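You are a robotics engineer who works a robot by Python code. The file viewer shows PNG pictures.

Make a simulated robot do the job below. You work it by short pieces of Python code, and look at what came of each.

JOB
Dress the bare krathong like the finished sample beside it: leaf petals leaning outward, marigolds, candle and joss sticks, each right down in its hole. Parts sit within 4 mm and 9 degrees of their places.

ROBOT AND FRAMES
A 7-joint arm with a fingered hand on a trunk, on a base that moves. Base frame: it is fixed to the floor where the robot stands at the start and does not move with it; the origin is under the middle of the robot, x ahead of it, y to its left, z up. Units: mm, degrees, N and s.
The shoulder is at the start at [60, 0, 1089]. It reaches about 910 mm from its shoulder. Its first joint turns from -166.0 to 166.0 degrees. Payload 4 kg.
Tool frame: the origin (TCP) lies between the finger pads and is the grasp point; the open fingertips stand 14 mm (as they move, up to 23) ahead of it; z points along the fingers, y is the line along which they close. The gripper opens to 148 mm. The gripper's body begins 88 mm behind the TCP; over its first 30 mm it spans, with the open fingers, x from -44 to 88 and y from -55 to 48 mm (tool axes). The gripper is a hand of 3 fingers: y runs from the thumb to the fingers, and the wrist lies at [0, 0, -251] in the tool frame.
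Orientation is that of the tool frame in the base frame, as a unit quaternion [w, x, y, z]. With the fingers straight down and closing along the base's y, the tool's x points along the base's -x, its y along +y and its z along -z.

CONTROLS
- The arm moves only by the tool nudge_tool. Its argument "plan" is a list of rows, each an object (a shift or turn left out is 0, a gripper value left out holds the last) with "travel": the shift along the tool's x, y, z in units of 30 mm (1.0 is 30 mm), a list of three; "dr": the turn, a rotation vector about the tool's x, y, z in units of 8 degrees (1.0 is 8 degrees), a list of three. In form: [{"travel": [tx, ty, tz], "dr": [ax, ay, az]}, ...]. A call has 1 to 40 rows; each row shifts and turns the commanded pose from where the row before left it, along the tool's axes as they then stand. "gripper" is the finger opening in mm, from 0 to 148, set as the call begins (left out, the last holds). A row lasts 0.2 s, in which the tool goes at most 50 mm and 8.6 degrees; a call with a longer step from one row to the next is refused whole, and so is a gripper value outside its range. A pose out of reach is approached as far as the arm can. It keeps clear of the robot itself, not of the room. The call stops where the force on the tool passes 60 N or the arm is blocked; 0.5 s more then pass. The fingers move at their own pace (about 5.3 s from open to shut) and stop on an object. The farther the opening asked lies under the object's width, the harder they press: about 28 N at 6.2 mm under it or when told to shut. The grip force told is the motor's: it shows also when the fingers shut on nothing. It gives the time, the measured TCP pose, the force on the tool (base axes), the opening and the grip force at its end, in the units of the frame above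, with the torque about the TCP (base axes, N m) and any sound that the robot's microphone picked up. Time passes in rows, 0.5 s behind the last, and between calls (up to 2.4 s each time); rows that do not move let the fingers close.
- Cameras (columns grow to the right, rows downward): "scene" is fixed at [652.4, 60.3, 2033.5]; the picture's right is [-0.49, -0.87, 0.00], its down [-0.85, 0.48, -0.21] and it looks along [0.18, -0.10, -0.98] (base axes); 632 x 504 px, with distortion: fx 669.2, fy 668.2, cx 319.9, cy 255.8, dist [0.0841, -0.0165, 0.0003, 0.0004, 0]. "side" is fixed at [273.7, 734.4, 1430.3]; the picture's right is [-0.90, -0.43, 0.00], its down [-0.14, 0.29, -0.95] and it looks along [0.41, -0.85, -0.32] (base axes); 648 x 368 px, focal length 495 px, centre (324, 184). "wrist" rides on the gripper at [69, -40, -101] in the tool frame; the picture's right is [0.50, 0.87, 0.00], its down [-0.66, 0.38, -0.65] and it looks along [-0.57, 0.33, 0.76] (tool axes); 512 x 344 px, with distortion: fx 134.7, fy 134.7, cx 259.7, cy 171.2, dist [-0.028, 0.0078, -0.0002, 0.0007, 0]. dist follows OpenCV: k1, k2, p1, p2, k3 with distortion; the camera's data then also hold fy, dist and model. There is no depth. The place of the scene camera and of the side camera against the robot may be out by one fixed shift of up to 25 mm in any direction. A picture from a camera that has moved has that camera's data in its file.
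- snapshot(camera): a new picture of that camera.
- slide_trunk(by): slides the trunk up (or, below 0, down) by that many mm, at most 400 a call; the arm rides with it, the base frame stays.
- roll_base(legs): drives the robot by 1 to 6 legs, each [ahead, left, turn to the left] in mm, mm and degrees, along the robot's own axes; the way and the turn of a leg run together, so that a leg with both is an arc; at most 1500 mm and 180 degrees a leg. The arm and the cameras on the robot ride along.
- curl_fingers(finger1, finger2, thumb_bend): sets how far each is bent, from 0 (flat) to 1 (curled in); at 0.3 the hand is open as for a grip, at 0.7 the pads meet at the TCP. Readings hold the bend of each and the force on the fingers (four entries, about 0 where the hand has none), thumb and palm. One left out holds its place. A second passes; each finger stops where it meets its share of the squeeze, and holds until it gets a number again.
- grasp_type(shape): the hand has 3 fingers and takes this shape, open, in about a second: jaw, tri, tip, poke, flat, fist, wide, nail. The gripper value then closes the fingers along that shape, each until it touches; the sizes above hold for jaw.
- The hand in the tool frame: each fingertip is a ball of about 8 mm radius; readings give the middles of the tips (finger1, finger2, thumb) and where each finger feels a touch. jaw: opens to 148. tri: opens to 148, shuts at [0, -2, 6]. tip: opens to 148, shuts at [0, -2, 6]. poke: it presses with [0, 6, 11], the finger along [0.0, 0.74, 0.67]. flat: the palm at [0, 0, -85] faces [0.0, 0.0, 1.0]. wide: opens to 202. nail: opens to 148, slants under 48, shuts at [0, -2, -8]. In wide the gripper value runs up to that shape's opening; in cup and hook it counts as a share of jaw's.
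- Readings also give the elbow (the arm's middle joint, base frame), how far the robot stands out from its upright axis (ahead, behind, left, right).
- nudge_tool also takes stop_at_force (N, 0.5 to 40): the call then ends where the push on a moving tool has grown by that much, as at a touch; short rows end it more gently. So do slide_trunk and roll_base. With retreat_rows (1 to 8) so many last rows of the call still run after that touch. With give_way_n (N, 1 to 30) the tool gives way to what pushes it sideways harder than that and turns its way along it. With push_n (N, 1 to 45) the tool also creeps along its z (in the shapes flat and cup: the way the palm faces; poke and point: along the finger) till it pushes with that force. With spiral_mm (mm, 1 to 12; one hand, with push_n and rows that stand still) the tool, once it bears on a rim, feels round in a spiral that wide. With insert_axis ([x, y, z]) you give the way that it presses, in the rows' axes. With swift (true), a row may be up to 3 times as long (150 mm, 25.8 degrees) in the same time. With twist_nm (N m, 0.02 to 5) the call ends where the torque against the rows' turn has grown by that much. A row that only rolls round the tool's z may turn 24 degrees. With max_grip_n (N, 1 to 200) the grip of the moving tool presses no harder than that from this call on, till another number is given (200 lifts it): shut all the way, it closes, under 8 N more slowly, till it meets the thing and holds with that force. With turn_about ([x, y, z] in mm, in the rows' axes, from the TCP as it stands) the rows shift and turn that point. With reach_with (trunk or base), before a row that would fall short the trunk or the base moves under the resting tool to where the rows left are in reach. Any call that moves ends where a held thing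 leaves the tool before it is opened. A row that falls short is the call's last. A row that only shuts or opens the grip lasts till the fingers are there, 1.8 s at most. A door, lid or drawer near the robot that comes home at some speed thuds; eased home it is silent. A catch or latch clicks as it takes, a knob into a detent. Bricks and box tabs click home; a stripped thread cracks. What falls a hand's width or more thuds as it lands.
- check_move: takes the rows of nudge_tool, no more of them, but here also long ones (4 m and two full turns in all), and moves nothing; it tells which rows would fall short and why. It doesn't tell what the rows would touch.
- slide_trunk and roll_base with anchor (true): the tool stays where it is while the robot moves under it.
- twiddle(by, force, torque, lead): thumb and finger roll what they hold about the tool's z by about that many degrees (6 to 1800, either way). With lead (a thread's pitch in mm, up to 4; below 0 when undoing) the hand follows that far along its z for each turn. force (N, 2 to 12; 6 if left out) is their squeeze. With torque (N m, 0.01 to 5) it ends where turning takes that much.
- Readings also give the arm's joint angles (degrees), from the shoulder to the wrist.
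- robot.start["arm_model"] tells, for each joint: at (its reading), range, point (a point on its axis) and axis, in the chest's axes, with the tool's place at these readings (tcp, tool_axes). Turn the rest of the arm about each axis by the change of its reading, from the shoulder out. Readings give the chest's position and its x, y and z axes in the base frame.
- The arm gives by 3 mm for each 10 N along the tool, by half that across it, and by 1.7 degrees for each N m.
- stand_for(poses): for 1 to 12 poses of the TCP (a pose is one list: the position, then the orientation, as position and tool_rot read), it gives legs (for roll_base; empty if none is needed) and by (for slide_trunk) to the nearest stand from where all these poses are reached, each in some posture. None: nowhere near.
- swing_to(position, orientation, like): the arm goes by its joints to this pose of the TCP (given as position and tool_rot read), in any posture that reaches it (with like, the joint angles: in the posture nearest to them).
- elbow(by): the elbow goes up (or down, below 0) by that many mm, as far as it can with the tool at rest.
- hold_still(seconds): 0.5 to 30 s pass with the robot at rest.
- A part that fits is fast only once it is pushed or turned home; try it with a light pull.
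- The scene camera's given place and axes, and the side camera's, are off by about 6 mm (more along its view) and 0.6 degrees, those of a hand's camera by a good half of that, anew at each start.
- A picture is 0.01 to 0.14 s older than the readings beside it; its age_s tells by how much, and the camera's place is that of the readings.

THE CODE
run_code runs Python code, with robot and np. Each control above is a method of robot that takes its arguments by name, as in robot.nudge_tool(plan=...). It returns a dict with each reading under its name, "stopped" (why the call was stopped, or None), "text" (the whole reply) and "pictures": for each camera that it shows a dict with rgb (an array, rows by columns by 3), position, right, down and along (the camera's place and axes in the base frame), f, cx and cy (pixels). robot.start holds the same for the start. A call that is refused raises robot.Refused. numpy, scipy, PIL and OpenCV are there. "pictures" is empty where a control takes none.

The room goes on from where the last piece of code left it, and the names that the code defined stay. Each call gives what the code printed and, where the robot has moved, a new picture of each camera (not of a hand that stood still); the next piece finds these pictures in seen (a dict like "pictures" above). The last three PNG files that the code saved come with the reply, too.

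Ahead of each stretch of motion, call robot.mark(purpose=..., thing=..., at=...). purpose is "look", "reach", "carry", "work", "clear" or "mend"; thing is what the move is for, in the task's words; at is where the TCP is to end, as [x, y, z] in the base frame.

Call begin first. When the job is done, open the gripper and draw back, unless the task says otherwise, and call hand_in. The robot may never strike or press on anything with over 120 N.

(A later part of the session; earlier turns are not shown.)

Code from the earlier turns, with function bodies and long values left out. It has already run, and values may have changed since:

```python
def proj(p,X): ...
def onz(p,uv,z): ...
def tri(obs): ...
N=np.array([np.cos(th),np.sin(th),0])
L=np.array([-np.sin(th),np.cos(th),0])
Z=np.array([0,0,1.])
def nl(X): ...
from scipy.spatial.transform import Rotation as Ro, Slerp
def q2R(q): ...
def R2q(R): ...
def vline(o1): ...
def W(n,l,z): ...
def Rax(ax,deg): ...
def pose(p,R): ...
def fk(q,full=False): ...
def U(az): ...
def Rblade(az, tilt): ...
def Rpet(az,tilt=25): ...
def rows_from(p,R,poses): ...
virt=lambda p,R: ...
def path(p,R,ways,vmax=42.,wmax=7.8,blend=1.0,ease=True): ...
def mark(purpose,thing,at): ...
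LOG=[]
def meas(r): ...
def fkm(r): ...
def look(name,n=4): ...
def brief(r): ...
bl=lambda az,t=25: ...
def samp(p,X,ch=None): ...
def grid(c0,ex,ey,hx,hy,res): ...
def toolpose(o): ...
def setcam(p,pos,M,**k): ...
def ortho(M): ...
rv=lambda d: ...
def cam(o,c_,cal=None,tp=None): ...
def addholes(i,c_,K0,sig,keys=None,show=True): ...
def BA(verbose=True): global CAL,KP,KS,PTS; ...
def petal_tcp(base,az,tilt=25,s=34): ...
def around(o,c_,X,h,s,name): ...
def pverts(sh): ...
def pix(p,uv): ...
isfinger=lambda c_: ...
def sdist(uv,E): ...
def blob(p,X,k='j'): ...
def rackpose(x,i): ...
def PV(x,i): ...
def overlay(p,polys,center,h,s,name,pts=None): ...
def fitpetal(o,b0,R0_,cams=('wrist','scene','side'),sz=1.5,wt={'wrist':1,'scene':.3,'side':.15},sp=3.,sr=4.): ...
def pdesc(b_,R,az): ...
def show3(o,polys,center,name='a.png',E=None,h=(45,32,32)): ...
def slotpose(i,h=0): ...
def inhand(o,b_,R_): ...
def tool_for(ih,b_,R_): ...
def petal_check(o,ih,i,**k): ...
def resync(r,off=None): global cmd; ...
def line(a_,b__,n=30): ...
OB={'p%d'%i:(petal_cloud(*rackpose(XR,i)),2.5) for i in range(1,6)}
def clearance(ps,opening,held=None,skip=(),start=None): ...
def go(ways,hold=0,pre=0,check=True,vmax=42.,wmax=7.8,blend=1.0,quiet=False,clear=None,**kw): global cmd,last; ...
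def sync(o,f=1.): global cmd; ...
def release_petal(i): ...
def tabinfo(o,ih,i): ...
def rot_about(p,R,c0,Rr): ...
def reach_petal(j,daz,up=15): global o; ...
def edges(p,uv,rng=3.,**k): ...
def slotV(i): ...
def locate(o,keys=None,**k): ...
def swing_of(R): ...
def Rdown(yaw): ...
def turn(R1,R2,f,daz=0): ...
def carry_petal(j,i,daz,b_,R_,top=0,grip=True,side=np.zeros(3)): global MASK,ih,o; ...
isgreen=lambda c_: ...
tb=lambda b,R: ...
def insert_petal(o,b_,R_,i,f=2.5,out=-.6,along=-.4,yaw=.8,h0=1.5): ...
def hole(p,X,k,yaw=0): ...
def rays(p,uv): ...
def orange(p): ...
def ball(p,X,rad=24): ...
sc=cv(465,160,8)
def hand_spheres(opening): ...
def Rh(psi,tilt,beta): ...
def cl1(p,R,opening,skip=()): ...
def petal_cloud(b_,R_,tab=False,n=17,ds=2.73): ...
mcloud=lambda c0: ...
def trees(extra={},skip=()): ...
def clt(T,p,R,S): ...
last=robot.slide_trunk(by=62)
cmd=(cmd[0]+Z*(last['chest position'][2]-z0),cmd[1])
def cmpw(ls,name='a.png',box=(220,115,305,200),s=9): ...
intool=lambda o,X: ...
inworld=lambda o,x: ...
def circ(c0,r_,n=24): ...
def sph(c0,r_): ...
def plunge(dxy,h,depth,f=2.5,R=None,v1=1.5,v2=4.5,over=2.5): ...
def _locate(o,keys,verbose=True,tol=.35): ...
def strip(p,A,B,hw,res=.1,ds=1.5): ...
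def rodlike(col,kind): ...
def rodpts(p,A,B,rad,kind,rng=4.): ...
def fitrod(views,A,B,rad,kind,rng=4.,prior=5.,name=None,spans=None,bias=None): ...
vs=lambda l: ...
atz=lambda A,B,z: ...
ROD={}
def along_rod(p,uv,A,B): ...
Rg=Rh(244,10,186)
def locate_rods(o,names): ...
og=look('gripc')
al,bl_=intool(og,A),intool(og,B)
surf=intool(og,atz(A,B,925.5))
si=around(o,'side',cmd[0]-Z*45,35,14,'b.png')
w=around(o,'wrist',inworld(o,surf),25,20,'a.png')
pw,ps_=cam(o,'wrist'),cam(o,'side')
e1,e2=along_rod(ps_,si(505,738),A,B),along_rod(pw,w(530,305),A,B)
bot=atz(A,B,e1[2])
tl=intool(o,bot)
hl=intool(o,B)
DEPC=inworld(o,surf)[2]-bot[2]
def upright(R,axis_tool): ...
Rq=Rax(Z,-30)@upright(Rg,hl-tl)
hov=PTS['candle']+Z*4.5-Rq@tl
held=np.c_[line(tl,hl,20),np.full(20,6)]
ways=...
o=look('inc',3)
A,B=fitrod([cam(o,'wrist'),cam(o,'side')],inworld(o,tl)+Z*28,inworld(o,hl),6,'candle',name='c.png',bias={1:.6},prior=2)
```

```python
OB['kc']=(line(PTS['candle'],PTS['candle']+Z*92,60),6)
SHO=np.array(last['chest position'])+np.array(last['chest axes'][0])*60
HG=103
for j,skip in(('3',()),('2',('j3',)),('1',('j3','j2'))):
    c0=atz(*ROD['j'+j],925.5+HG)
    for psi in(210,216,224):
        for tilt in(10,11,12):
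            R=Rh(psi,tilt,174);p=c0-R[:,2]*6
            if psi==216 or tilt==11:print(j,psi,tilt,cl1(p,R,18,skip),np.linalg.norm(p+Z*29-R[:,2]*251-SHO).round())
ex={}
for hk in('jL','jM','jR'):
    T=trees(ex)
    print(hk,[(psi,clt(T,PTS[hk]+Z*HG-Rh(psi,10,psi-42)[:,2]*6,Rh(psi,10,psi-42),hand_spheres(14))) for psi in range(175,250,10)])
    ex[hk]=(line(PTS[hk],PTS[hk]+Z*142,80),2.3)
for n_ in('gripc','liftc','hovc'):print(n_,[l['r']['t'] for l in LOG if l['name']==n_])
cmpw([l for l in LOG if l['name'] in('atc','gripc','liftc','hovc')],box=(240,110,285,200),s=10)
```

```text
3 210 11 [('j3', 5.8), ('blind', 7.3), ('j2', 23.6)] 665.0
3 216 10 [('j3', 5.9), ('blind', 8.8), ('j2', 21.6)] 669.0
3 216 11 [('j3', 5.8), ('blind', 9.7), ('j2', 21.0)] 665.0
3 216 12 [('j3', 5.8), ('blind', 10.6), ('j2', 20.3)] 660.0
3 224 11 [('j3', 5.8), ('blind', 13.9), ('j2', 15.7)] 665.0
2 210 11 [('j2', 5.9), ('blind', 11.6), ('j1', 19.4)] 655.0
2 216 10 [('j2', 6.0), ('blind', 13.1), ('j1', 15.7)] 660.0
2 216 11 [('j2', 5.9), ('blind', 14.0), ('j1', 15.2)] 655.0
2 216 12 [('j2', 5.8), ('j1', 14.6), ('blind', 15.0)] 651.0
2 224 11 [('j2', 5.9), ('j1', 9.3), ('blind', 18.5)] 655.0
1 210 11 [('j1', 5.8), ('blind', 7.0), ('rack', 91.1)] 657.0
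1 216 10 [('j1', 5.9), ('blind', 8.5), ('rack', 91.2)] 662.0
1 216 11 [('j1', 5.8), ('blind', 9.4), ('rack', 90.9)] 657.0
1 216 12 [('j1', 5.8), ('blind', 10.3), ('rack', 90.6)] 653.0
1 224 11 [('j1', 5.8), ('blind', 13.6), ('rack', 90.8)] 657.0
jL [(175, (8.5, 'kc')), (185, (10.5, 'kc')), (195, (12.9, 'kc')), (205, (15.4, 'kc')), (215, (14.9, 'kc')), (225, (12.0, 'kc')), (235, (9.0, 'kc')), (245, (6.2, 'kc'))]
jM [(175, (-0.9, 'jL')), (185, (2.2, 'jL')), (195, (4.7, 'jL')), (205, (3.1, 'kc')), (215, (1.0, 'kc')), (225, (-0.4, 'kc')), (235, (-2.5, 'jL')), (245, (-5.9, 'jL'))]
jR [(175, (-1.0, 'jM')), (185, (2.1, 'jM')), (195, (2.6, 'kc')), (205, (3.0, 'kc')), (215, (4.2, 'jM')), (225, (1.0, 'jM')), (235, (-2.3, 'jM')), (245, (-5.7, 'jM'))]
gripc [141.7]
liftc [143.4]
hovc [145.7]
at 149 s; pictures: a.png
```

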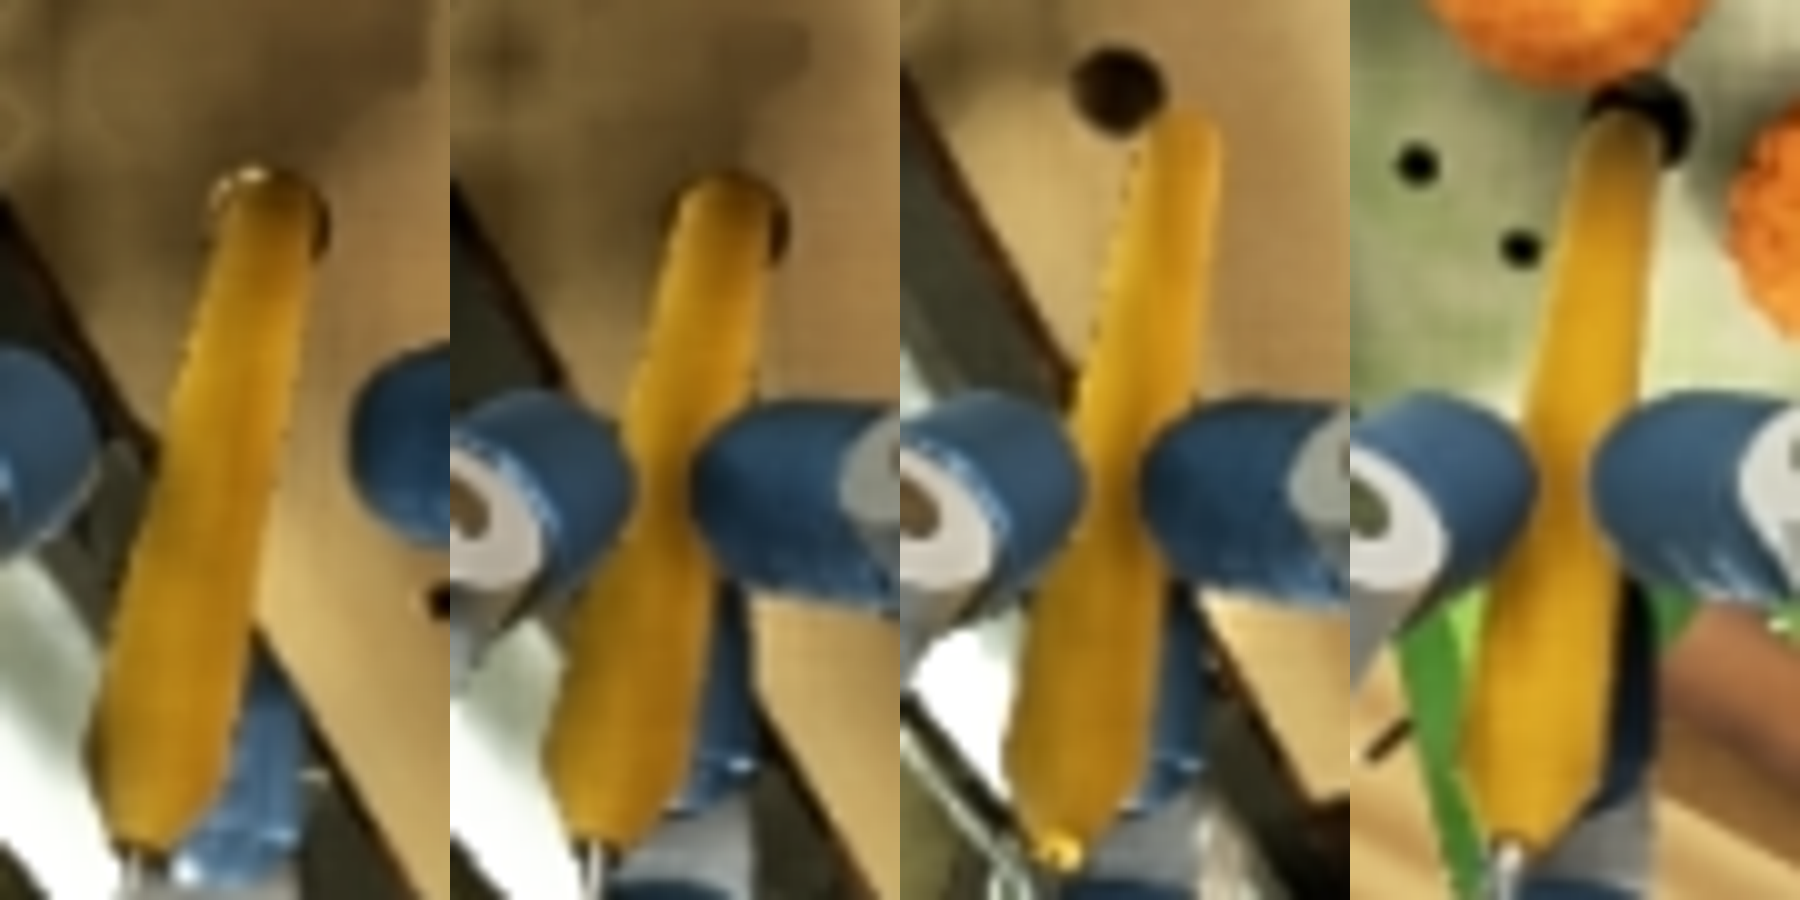

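```python
e=cmd[0]+Z*52+W(2,-1,0)
mark('clear','candle',e)
go([(cmd[0]+W(1.5,-.8,0),cmd[1],1.7),(cmd[0]+W(1.6,-.9,1),cmd[1],1),(e,cmd[1],22)],gripper=26,quiet=True,blend=.5)
def reach_stick(j,tilt,beta,others,psi=216,zmid=1105,opening=22):
    global o,Rg,c0
    Rg=Rh(psi,tilt,beta);c0=atz(*ROD['j'+j],925.5+HG);g=c0-Rg[:,2]*6;R1=cmd[1];pre=g+Z*46-N*12+L*5;Rp=Rh(psi,tilt+1,beta)
    mark('reach','joss stick',g)
    m=(cmd[0]+pre)/2;m[2]=zmid
    go([(m,turn(R1,Rp,.5)),(pre-N*28+Z*12+L*10,Rp),(pre,Rp,30),(g+Z*22-N*2+L,Rg,22),(g,Rg,12)],gripper=opening,clear=(opening,))
    o=look('atj'+j);locate_rods(o,['j'+j]+others)
    e=c0-inworld(o,[0,0,6]);print('stick-centre',nl(e))
    A,B=fitrod([cam(o,'wrist'),cam(o,'side')],*ROD['j'+j],2.3,'stick',name='a.png',prior=1.5);print(nl(atz(A,B,c0[2])-inworld(o,[0,0,6])))
    return e
e=reach_stick('3',12.5,171,['j2','j1'],zmid=1090)
```

```text
clearance (11 rows) {'kc': (6.6, 0), 'j2': (14.3, 7), 'j3': (5.5, 7), 'blind': (9.9, 10)}
t 153.4 stop None nl [ 990.02   19.24 1032.1 ] meas-cmd [-0.44 -0.04 -2.26] rot [ 0.12 -0.11  0.13] F [ 0.45 -0.37 -1.1 ] T [ 0.01  0.01 -0.01] w 22.4 ff 0.1 [0.1, 0.1, 0.0, 0.0, 0.0, 0.0]
  tips [[16.2, 9.0, 4.8], [-15.6, 10.1, 4.9], [0.1, -18.9, 6.3]] q [14.1, 61.7, 16.7, 36.0, -15.6, 71.1, -100.9] elbow [ 616.82   62.64 1277.7 ] chest z 1149.0
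  >> joints allow a turn about the tool's z of: [290.0, -70.0]
locate_rods [('j3', 70, np.float64(0.1)), ('j2', 38, np.float64(-0.39)), ('j1', 38, np.float64(0.27))] [ 0.01 -0.07  0.  ] tp-cmd [-0.48  0.77 -1.94]
stick-centre [ 0.47 -0.78  1.94]
  rod [(70, -0.02, 4.2), (24, 0.0, 3.1)] sd [0.41 0.16 0.44 0.13]
[ 0.73 -0.83  1.94]
at 153 s; pictures: scene, wrist, side, a.png
```

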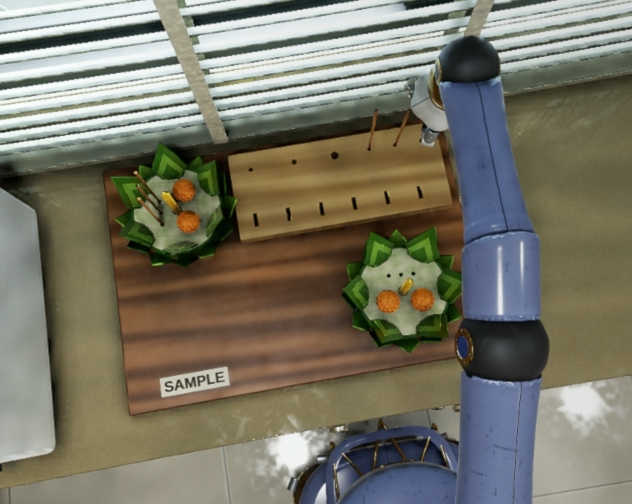

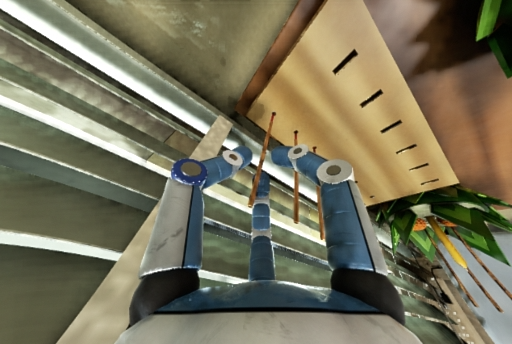

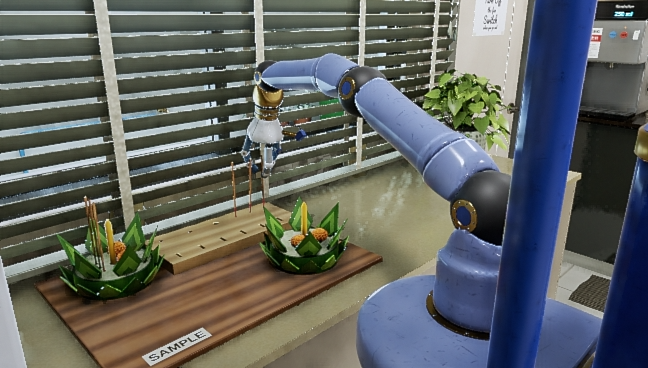

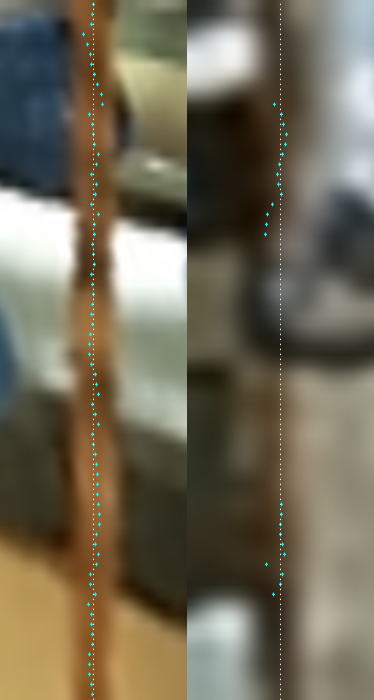

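```python
go([(cmd[0]+W(-1.5,1,1),Rg)],blend=.2,hold=8,gripper=0,max_grip_n=6)
og=look('gripj3');locate_rods(og,['j2','j1'])
A,B=fitrod([cam(og,'wrist'),cam(og,'side')],*ROD['j3'],2.3,'stick',name='b.png',prior=2);print(nl(atz(A,B,925.5)),nl(atz(A,B,1028)),nl(inworld(og,[0,0,6])))
cmpw([o,og],box=(235,100,295,215),s=10)
```

```text
t 155.2 stop None nl [ 988.84   21.69 1034.7 ] meas-cmd [-0.12  1.4  -0.66] rot [ 0.12 -0.11  0.13] F [ 0.51 -0.24 -0.8 ] T [ 0.01 -0.03  0.01] w 0.5 ff 6.4 [6.0, 5.7, 0.0, 0.0, 4.9, 0.0]
  tips [[7.7, 4.4, 6.2], [-6.8, 4.5, 6.4], [-0.4, -6.9, 5.7]] q [14.2, 60.9, 16.7, 37.2, -15.5, 70.6, -100.6] elbow [ 611.53   64.7  1282.  ] chest z 1149.0
  >> mean force: [-0.02, 0.11, 0.34]
  >> touch: [[2.8, 2.0, 6.4], [-1.5, 1.5, 6.0], [0.5, -1.9, 4.7]]
  >> joints allow a turn about the tool's z of: [290.0, -80.0]
locate_rods [('j2', 36, np.float64(0.01))] [-0.04  0.03  0.  ] tp-cmd [ 0.17  1.58 -0.99]
  rod [(55, -0.0, 4.4), (6, -0.11, 6.4)] sd [0.74 0.19 1.96 0.35]
[991.01  22.04 925.5 ] [ 990.98   22.78 1028.  ] [ 990.42   21.67 1028.51]
at 155 s; pictures: scene, wrist, side, b.png, a.png
```

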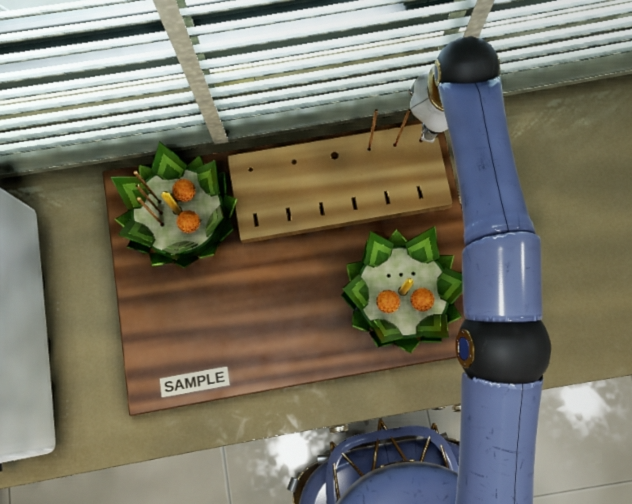

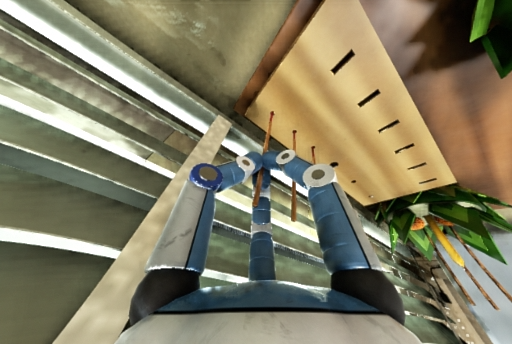

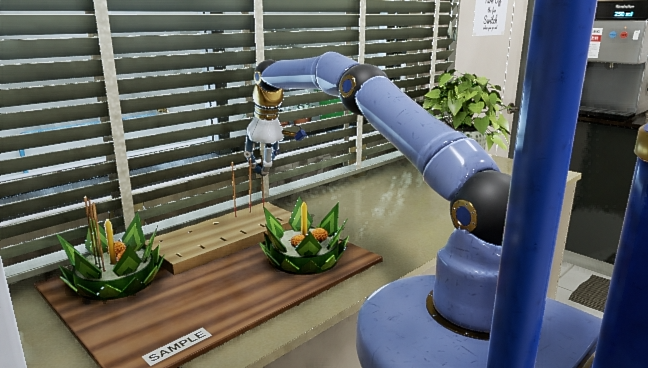

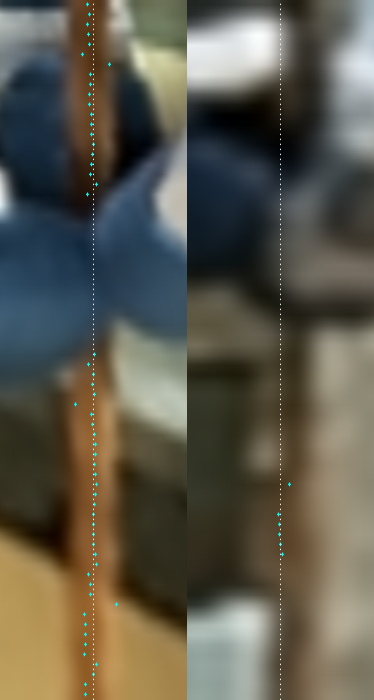

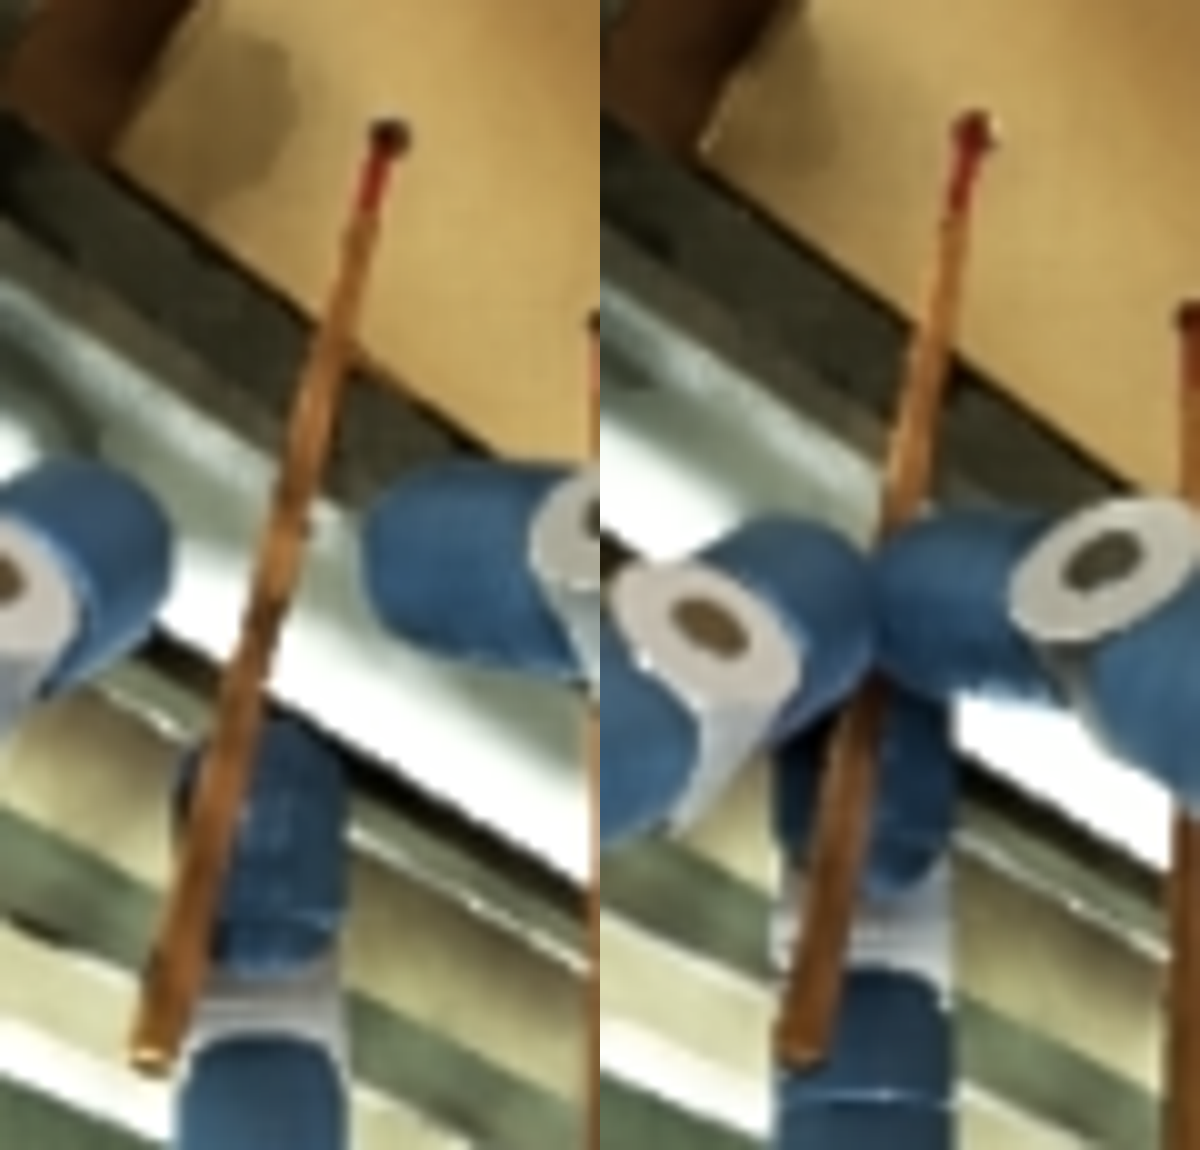

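```python
def lift_stick(j,hk,dl):
    global o,surf,hl,tl,A,B,w,si,sc
    hl=np.array([0,0,6.]);surf=intool(og,atz(*ROD['j'+j],925.5));OB.pop('j'+j,None)
    mark('carry','joss stick',PTS[hk]+Z*(HG+6))
    go([(cmd[0]+Z*30,cmd[1],8),(cmd[0]+Z*42-N*9,cmd[1],16),(cmd[0]+Z*68-N*70+L*dl,cmd[1],32)],blend=.7,clear=(2,))
    o=look('liftj'+j,6);o['tp']=toolpose(o)
    S_,H_=inworld(o,surf),inworld(o,hl)
    A,B=fitrod([cam(o,'wrist'),cam(o,'side'),cam(o,'scene')],S_-Z*20,H_+(H_-S_)*.33,2.1,'stick',name='c.png',rng=8,prior=5)
    print('moved at surface mark',nl(atz(A,B,S_[2])-S_),'at grip',nl(atz(A,B,H_[2])-H_))
    show3(o,[(np.array([A,B]),(0,255,255))],S_-Z*5,h=(20,25,25))
    cmpw([og,o],'b.png',box=(235,95,295,215),s=9)
lift_stick('3','jL',18)
```

```text
clearance (8 rows) {'j2': (16.1, 0), 'blind': (16.5, 3)}
t 157.3 stop None nl [ 916.91   37.49 1103.1 ] meas-cmd [-2.05 -0.79 -0.26] rot [-0.11 -0.2  -0.01] F [-0.02 -0.54  0.3 ] T [0.01 0.   0.01] w 0.4 ff 6.0 [5.6, 5.6, 0.0, 0.0, 5.0, 0.0]
  tips [[7.7, 4.4, 6.2], [-6.8, 4.5, 6.4], [-0.4, -6.9, 5.7]] q [18.4, 39.9, 18.1, 64.7, -13.4, 64.5, -97.8] elbow [ 540.24   66.63 1386.2 ] chest z 1149.0
  >> touch: [[3.5, 1.5, 5.7], [-2.0, 1.9, 4.5], [0.3, -1.4, 5.2]]
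  >> joints allow a turn about the tool's z of: [300.0, -90.0]
  rod [(91, 0.0, 3.7), (45, -0.06, 3.3), (35, 0.05, 3.0)] sd [0.18 0.1  0.37 0.13]
moved at surface mark [10.92 -1.11  0.  ] at grip [2.47 2.51 0.  ]
at 157 s; pictures: scene, wrist, side, c.png, a.png, b.png
```

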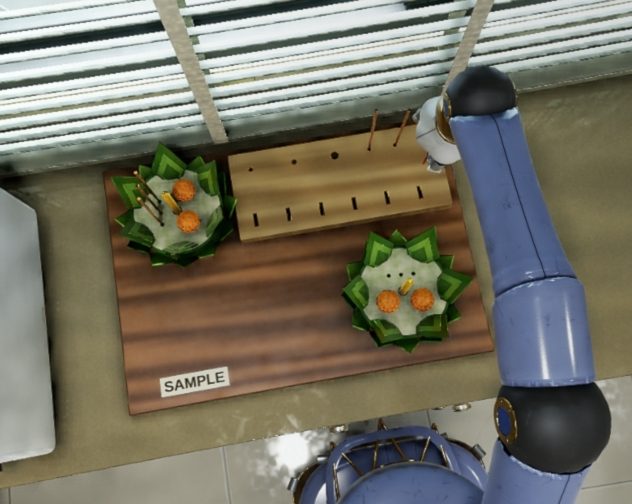

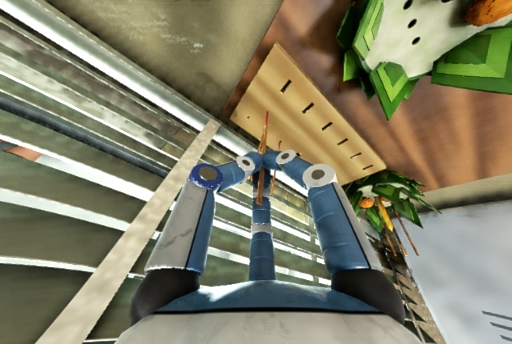

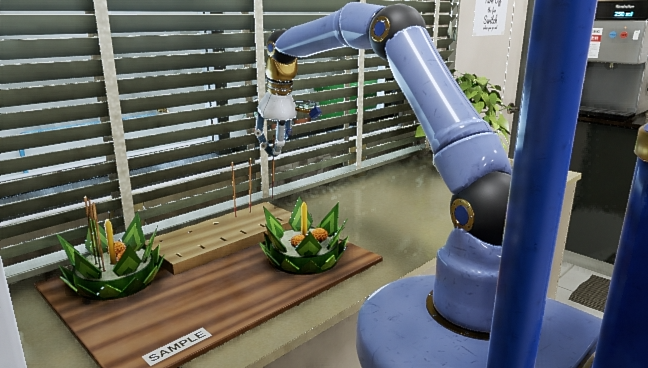

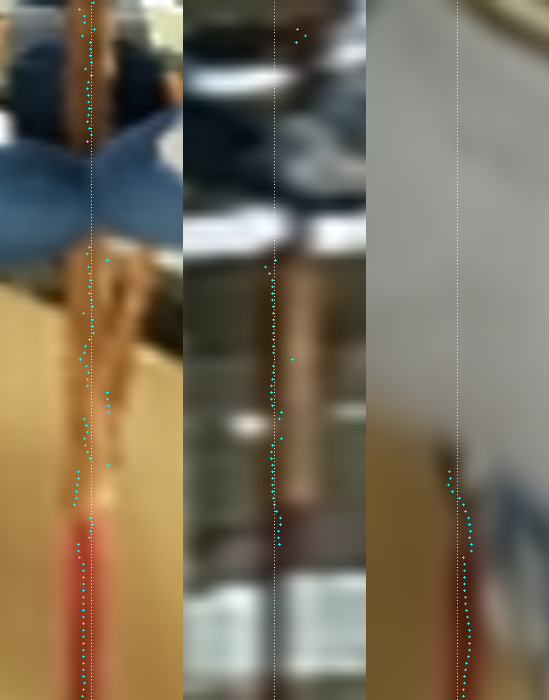

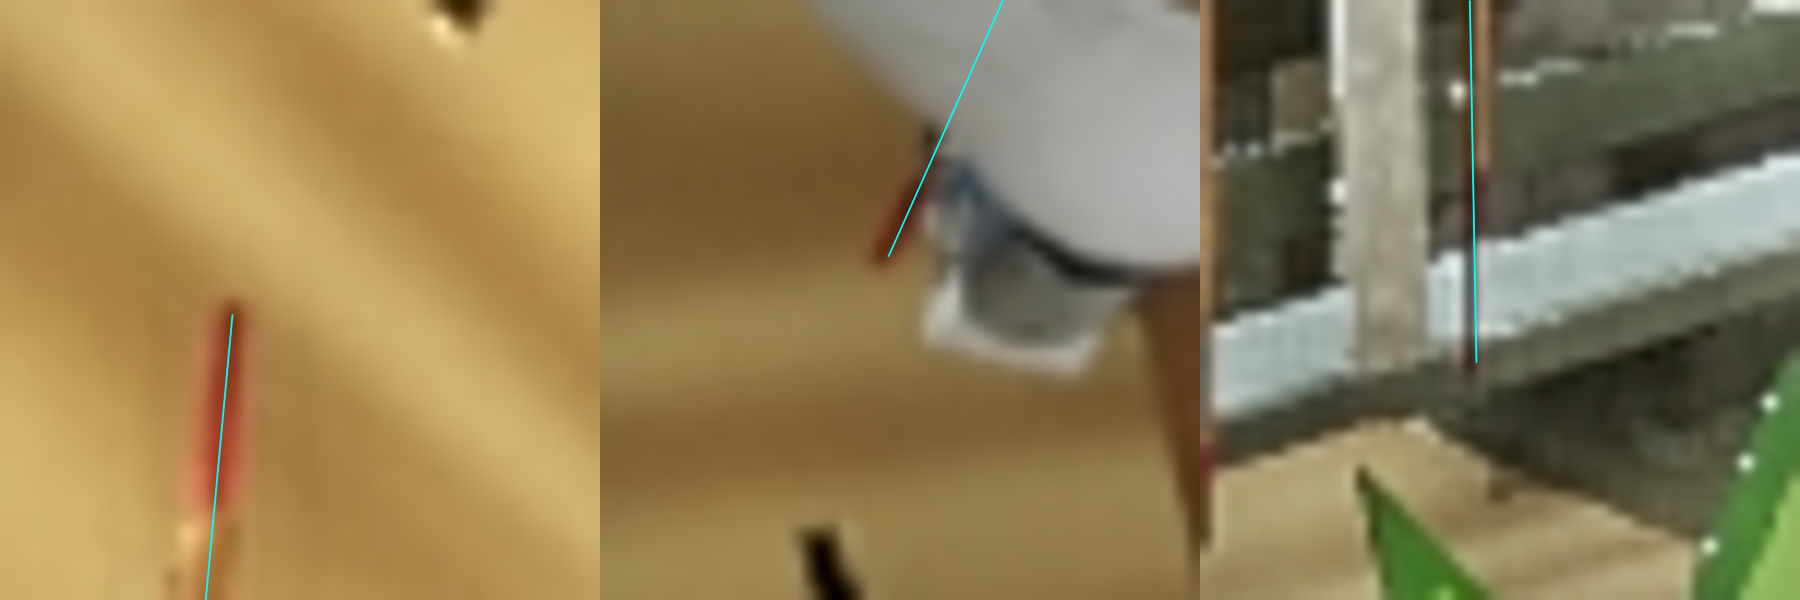

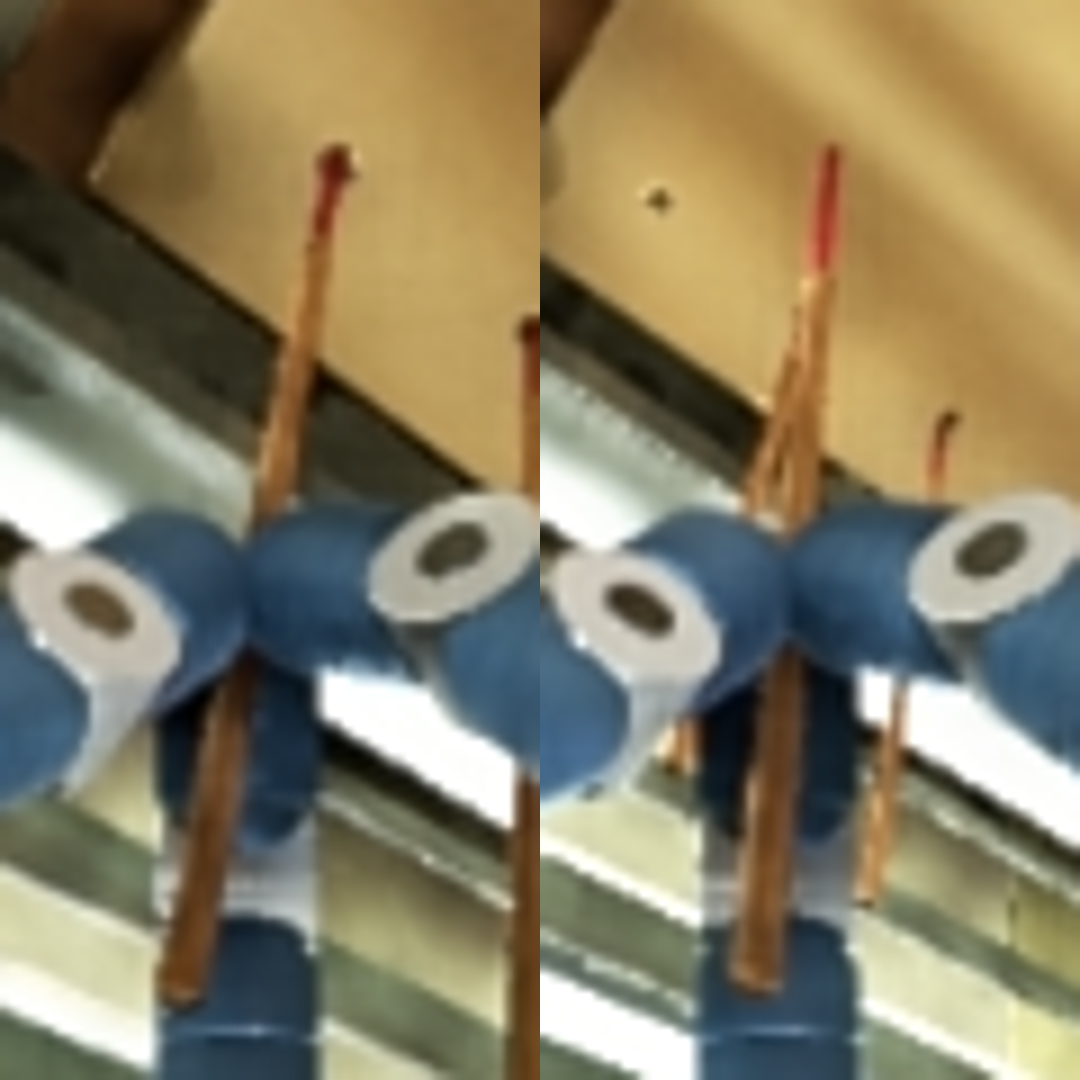

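```python
def pick3(o,center,h,xy):
    out={}
    for k,(c_,hh) in enumerate(zip(('wrist','scene','side'),h)):
        if c_ in xy:
            u=proj(cam(o,c_),center);out[c_]=np.array([int(u[0])-hh+(xy[c_][0]-600*k)*hh/300,int(u[1])-hh+xy[c_][1]*hh/300])
    return out
uv=pick3(o,inworld(o,surf)-Z*5,(20,25,25),{'wrist':(234,311),'scene':(880,258),'side':(1471,374)})
X,e=tri([(cam(o,c_),u) for c_,u in uv.items()]);tl=intool(o,X);LEN=np.linalg.norm(tl-hl);print(nl(X),e,tl,LEN,np.linalg.norm(surf-hl))
def carry_stick(hk,psi,hgt,via,tipl=None):
    global o
    Rq=Rh(psi,0,0);tipl=np.array([0,0,6+LEN]) if tipl is None else tipl;hov=PTS[hk]+Z*hgt-Rq@tipl;R1=cmd[1]
    held=np.c_[np.vstack([line(hl,tl,25),line(hl,tipl,25)]),np.full(50,2.3)]
    go([(via,turn(R1,Rq,.55)),(hov+Z*32+N*14,turn(R1,Rq,.95),30),(hov+Z*14,Rq,16),(hov,Rq,7)],vmax=32,clear=(2,held,('disc',)))
    o=look('hov'+hk,6);locate(o)
def stick_check(o,hk,rng=7,guess=None):
    H_=inworld(o,hl);T_=inworld(o,[0,0,6+LEN] if guess is None else guess)
    A,B=fitrod([cam(o,'wrist'),cam(o,'side'),cam(o,'scene')],T_,H_+(H_-T_)*.27,2.1,'stick',name='c.png',rng=rng,prior=3)
    print('tip-hole',nl(A-PTS[hk]),'grip',nl(atz(A,B,H_[2])-H_),'tip in tool',intool(o,A))
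    show3(o,[(np.array([A,B]),(0,255,255)),(circ(PTS[hk],3.1),(255,255,0))],PTS[hk]+Z*15,h=(20,25,30))
    return A,B
sync(o,.5)
carry_stick('jL',240,16,W(845,92,1140))
A,B=stick_check(o,'jL');cmpw(LOG[-2:],'b.png',box=(235,95,295,215),s=9)
```

```text
[932.03  36.18 971.3 ] [0.0, 0.1, 0.1] [ 14.73   3.92 131.62] 126.54466672999654 103.01408660080723
clearance (11 rows) {'k1': (28.7, 4), 'k2': (18.1, 5), 'kc': (11.1, 10), 'kL': (10.9, 10), 'kR': (29.4, 10)}
t 159.9 stop None nl [ 766.84  125.23 1087.4 ] meas-cmd [ 0.74  0.07 -0.22] rot [ 0.23  0.02 -0.27] F [-0.22 -0.29  0.3 ] T [-0.02  0.   -0.01] w 0.5 ff 6.4 [5.2, 5.7, 0.1, 0.1, 4.9, 0.0]
  tips [[7.7, 4.4, 6.2], [-7.3, 2.2, 5.9], [-0.4, -6.9, 5.7]] q [20.6, 22.5, 25.6, 95.7, -10.4, 64.2, -112.6] elbow [ 460.34   93.62 1451.  ] chest z 1149.0
  >> touch: [[1.8, 1.4, 5.4], [-2.3, 0.7, 5.2], [-0.5, -2.1, 5.1]]
  >> joints allow a turn about the tool's z of: [340.0, -100.0]
locate ['jM', 'jR'] rms 0.37 [0.45 0.16 0.08] [-0.   -0.01  0.01] tp-cmd [1.27 0.78 0.38]
  rod [(84, -0.0, 4.0), (52, -0.95, 3.9), (27, 0.13, 3.0)] sd [0.13 0.12 0.22 0.18]
tip-hole [-12.34  -2.07  16.38] grip [-0.97  0.    0.  ] tip in tool [ 13.26   3.91 132.55]
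at 160 s; pictures: scene, wrist, side, c.png, a.png, b.png
```

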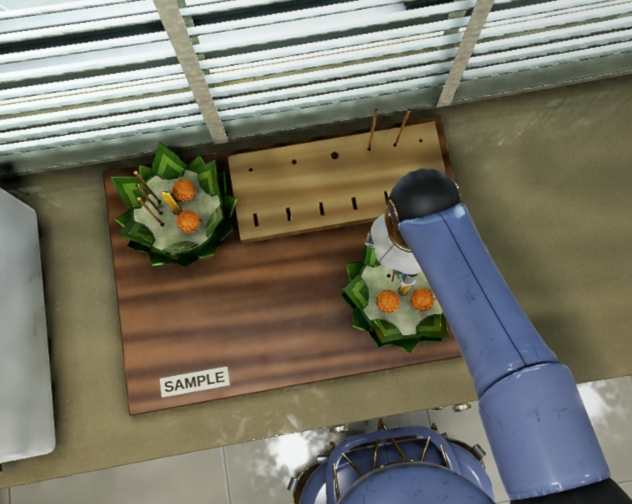

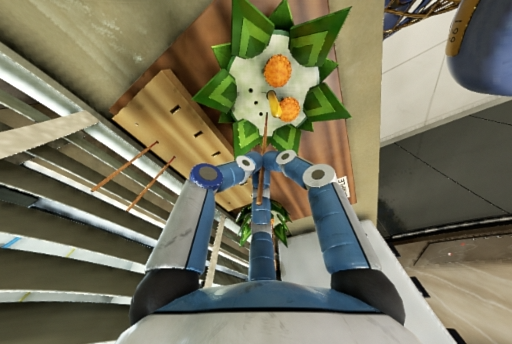

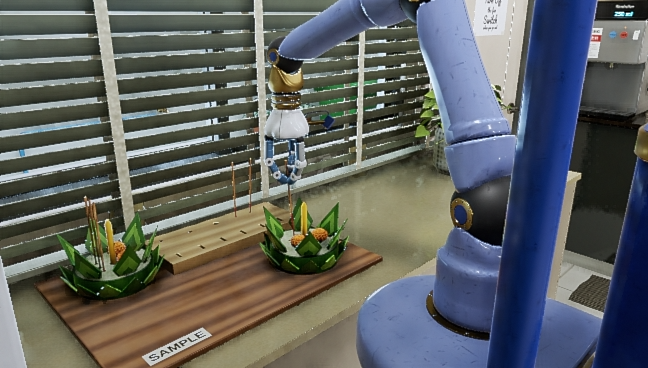

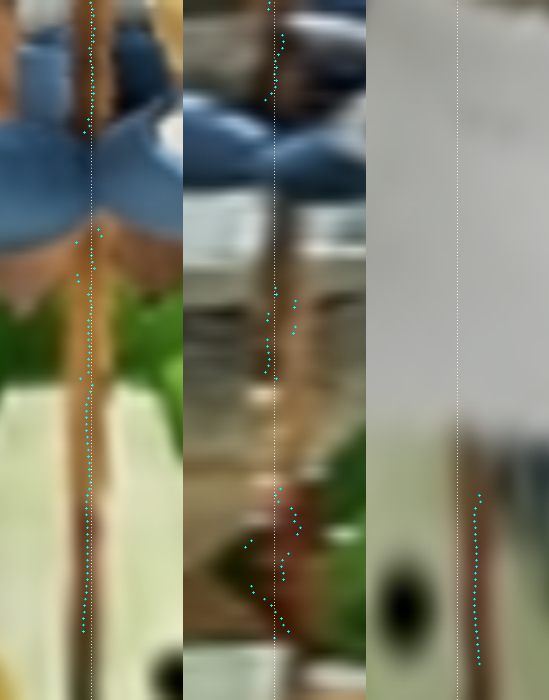

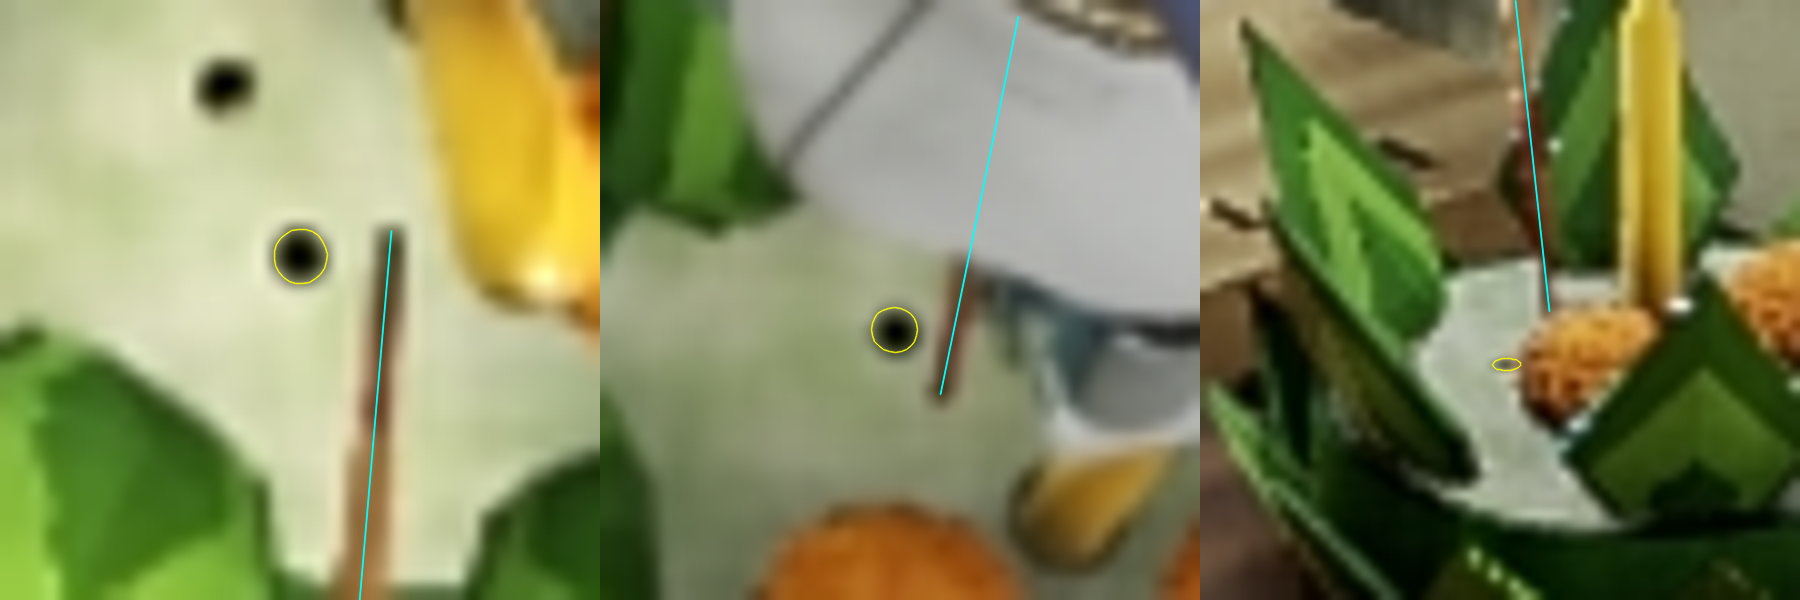

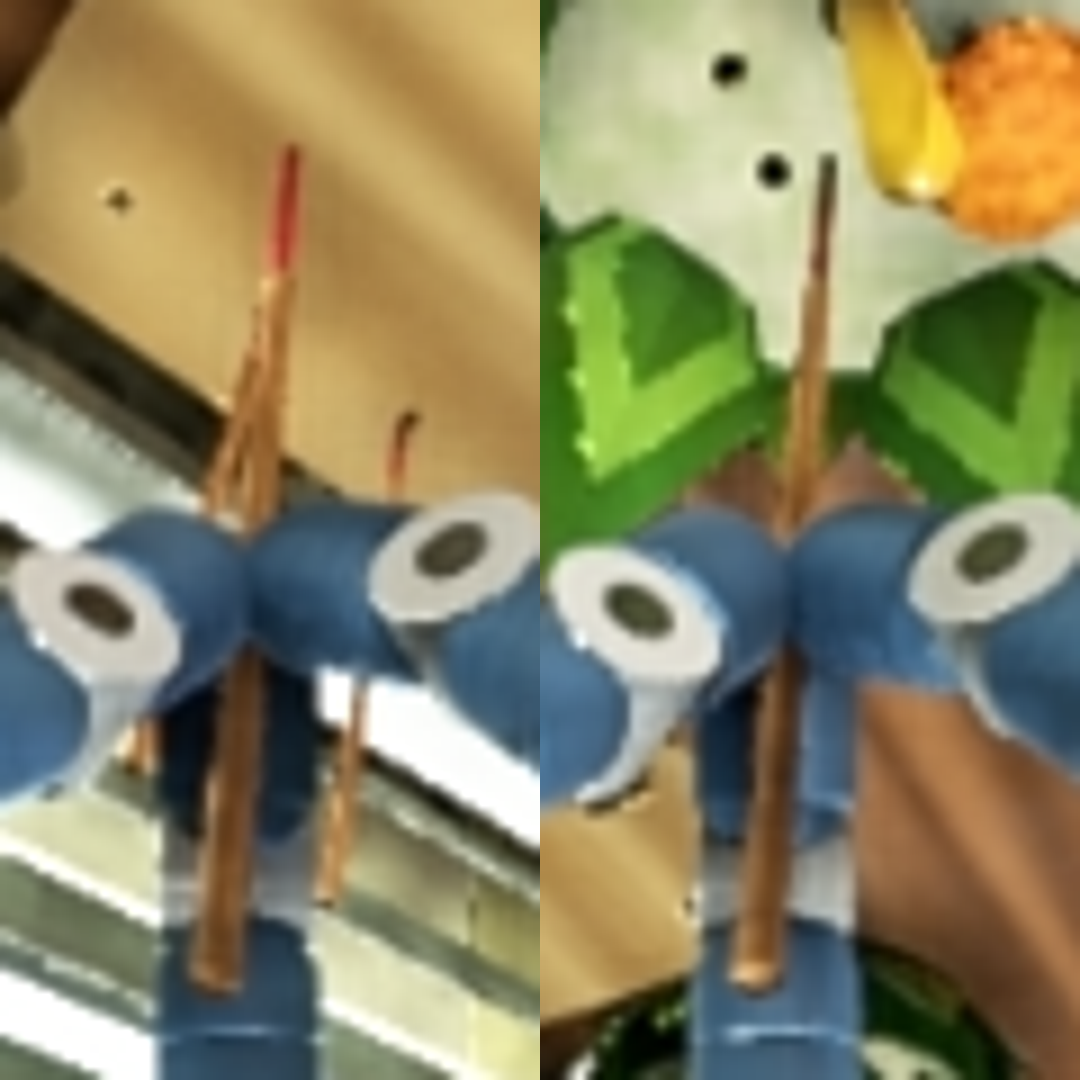

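```python
def stick_over(hk,A,B,hgt=3.5,creep=.045):
    global o,tl,hl2
    H_=atz(A,B,inworld(o,hl)[2]);T_=H_+(A-H_)/np.linalg.norm(A-H_)*LEN
    tl=intool(o,T_)*[1-creep,1-creep,1];hl2=intool(o,H_);off=o['tp'][0]-cmd[0]
    Rq=upright(cmd[1],hl2-tl);p=PTS[hk]+Z*hgt-Rq@tl-off*.7
    go([(p+Z*4,Rq,5),(p,Rq,3)],wmax=2.5,blend=.6)
    o=look('over'+hk,6);locate(o);return stick_check(o,hk,3,tl)
FREE=['jM','jR']
A,B=stick_over('jL',A,B)
```

```text
t 161.2 stop None nl [ 766.26  124.49 1074.5 ] meas-cmd [ 0.64  0.02 -0.36] rot [-0.07  0.17 -0.15] F [ 0.54 -0.02 -0.3 ] T [-0.01 -0.03 -0.03] w 0.0 ff 6.3 [5.4, 5.5, 0.0, 0.0, 5.2, 0.0]
  tips [[7.7, 4.4, 6.2], [-7.3, 2.2, 5.9], [-0.4, -6.9, 5.7]] q [22.7, 19.7, 26.0, 102.8, -9.1, 54.3, -114.0] elbow [ 447.5    91.54 1452.4 ] chest z 1149.0
  >> touch: [[2.9, 0.9, 7.4], [-2.0, 0.3, 5.6], [0.0, -1.3, 6.7]]
  >> joints allow a turn about the tool's z of: [340.0, -100.0]
locate ['jM', 'jR'] rms 0.39 [ 0.38 -0.73  0.03] [-0.01 -0.    0.  ] tp-cmd [ 1.08 -0.38 -0.79]
  rod [(83, -0.02, 4.2), (72, 0.0, 4.0), 0] sd [0.22 0.2  0.18 0.17]
tip-hole [ 2.45 -1.57  2.44] grip [-0.56  0.53  0.  ] tip in tool [ 10.65   2.36 132.11]
at 161 s; pictures: scene, wrist, side, c.png, a.png
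```

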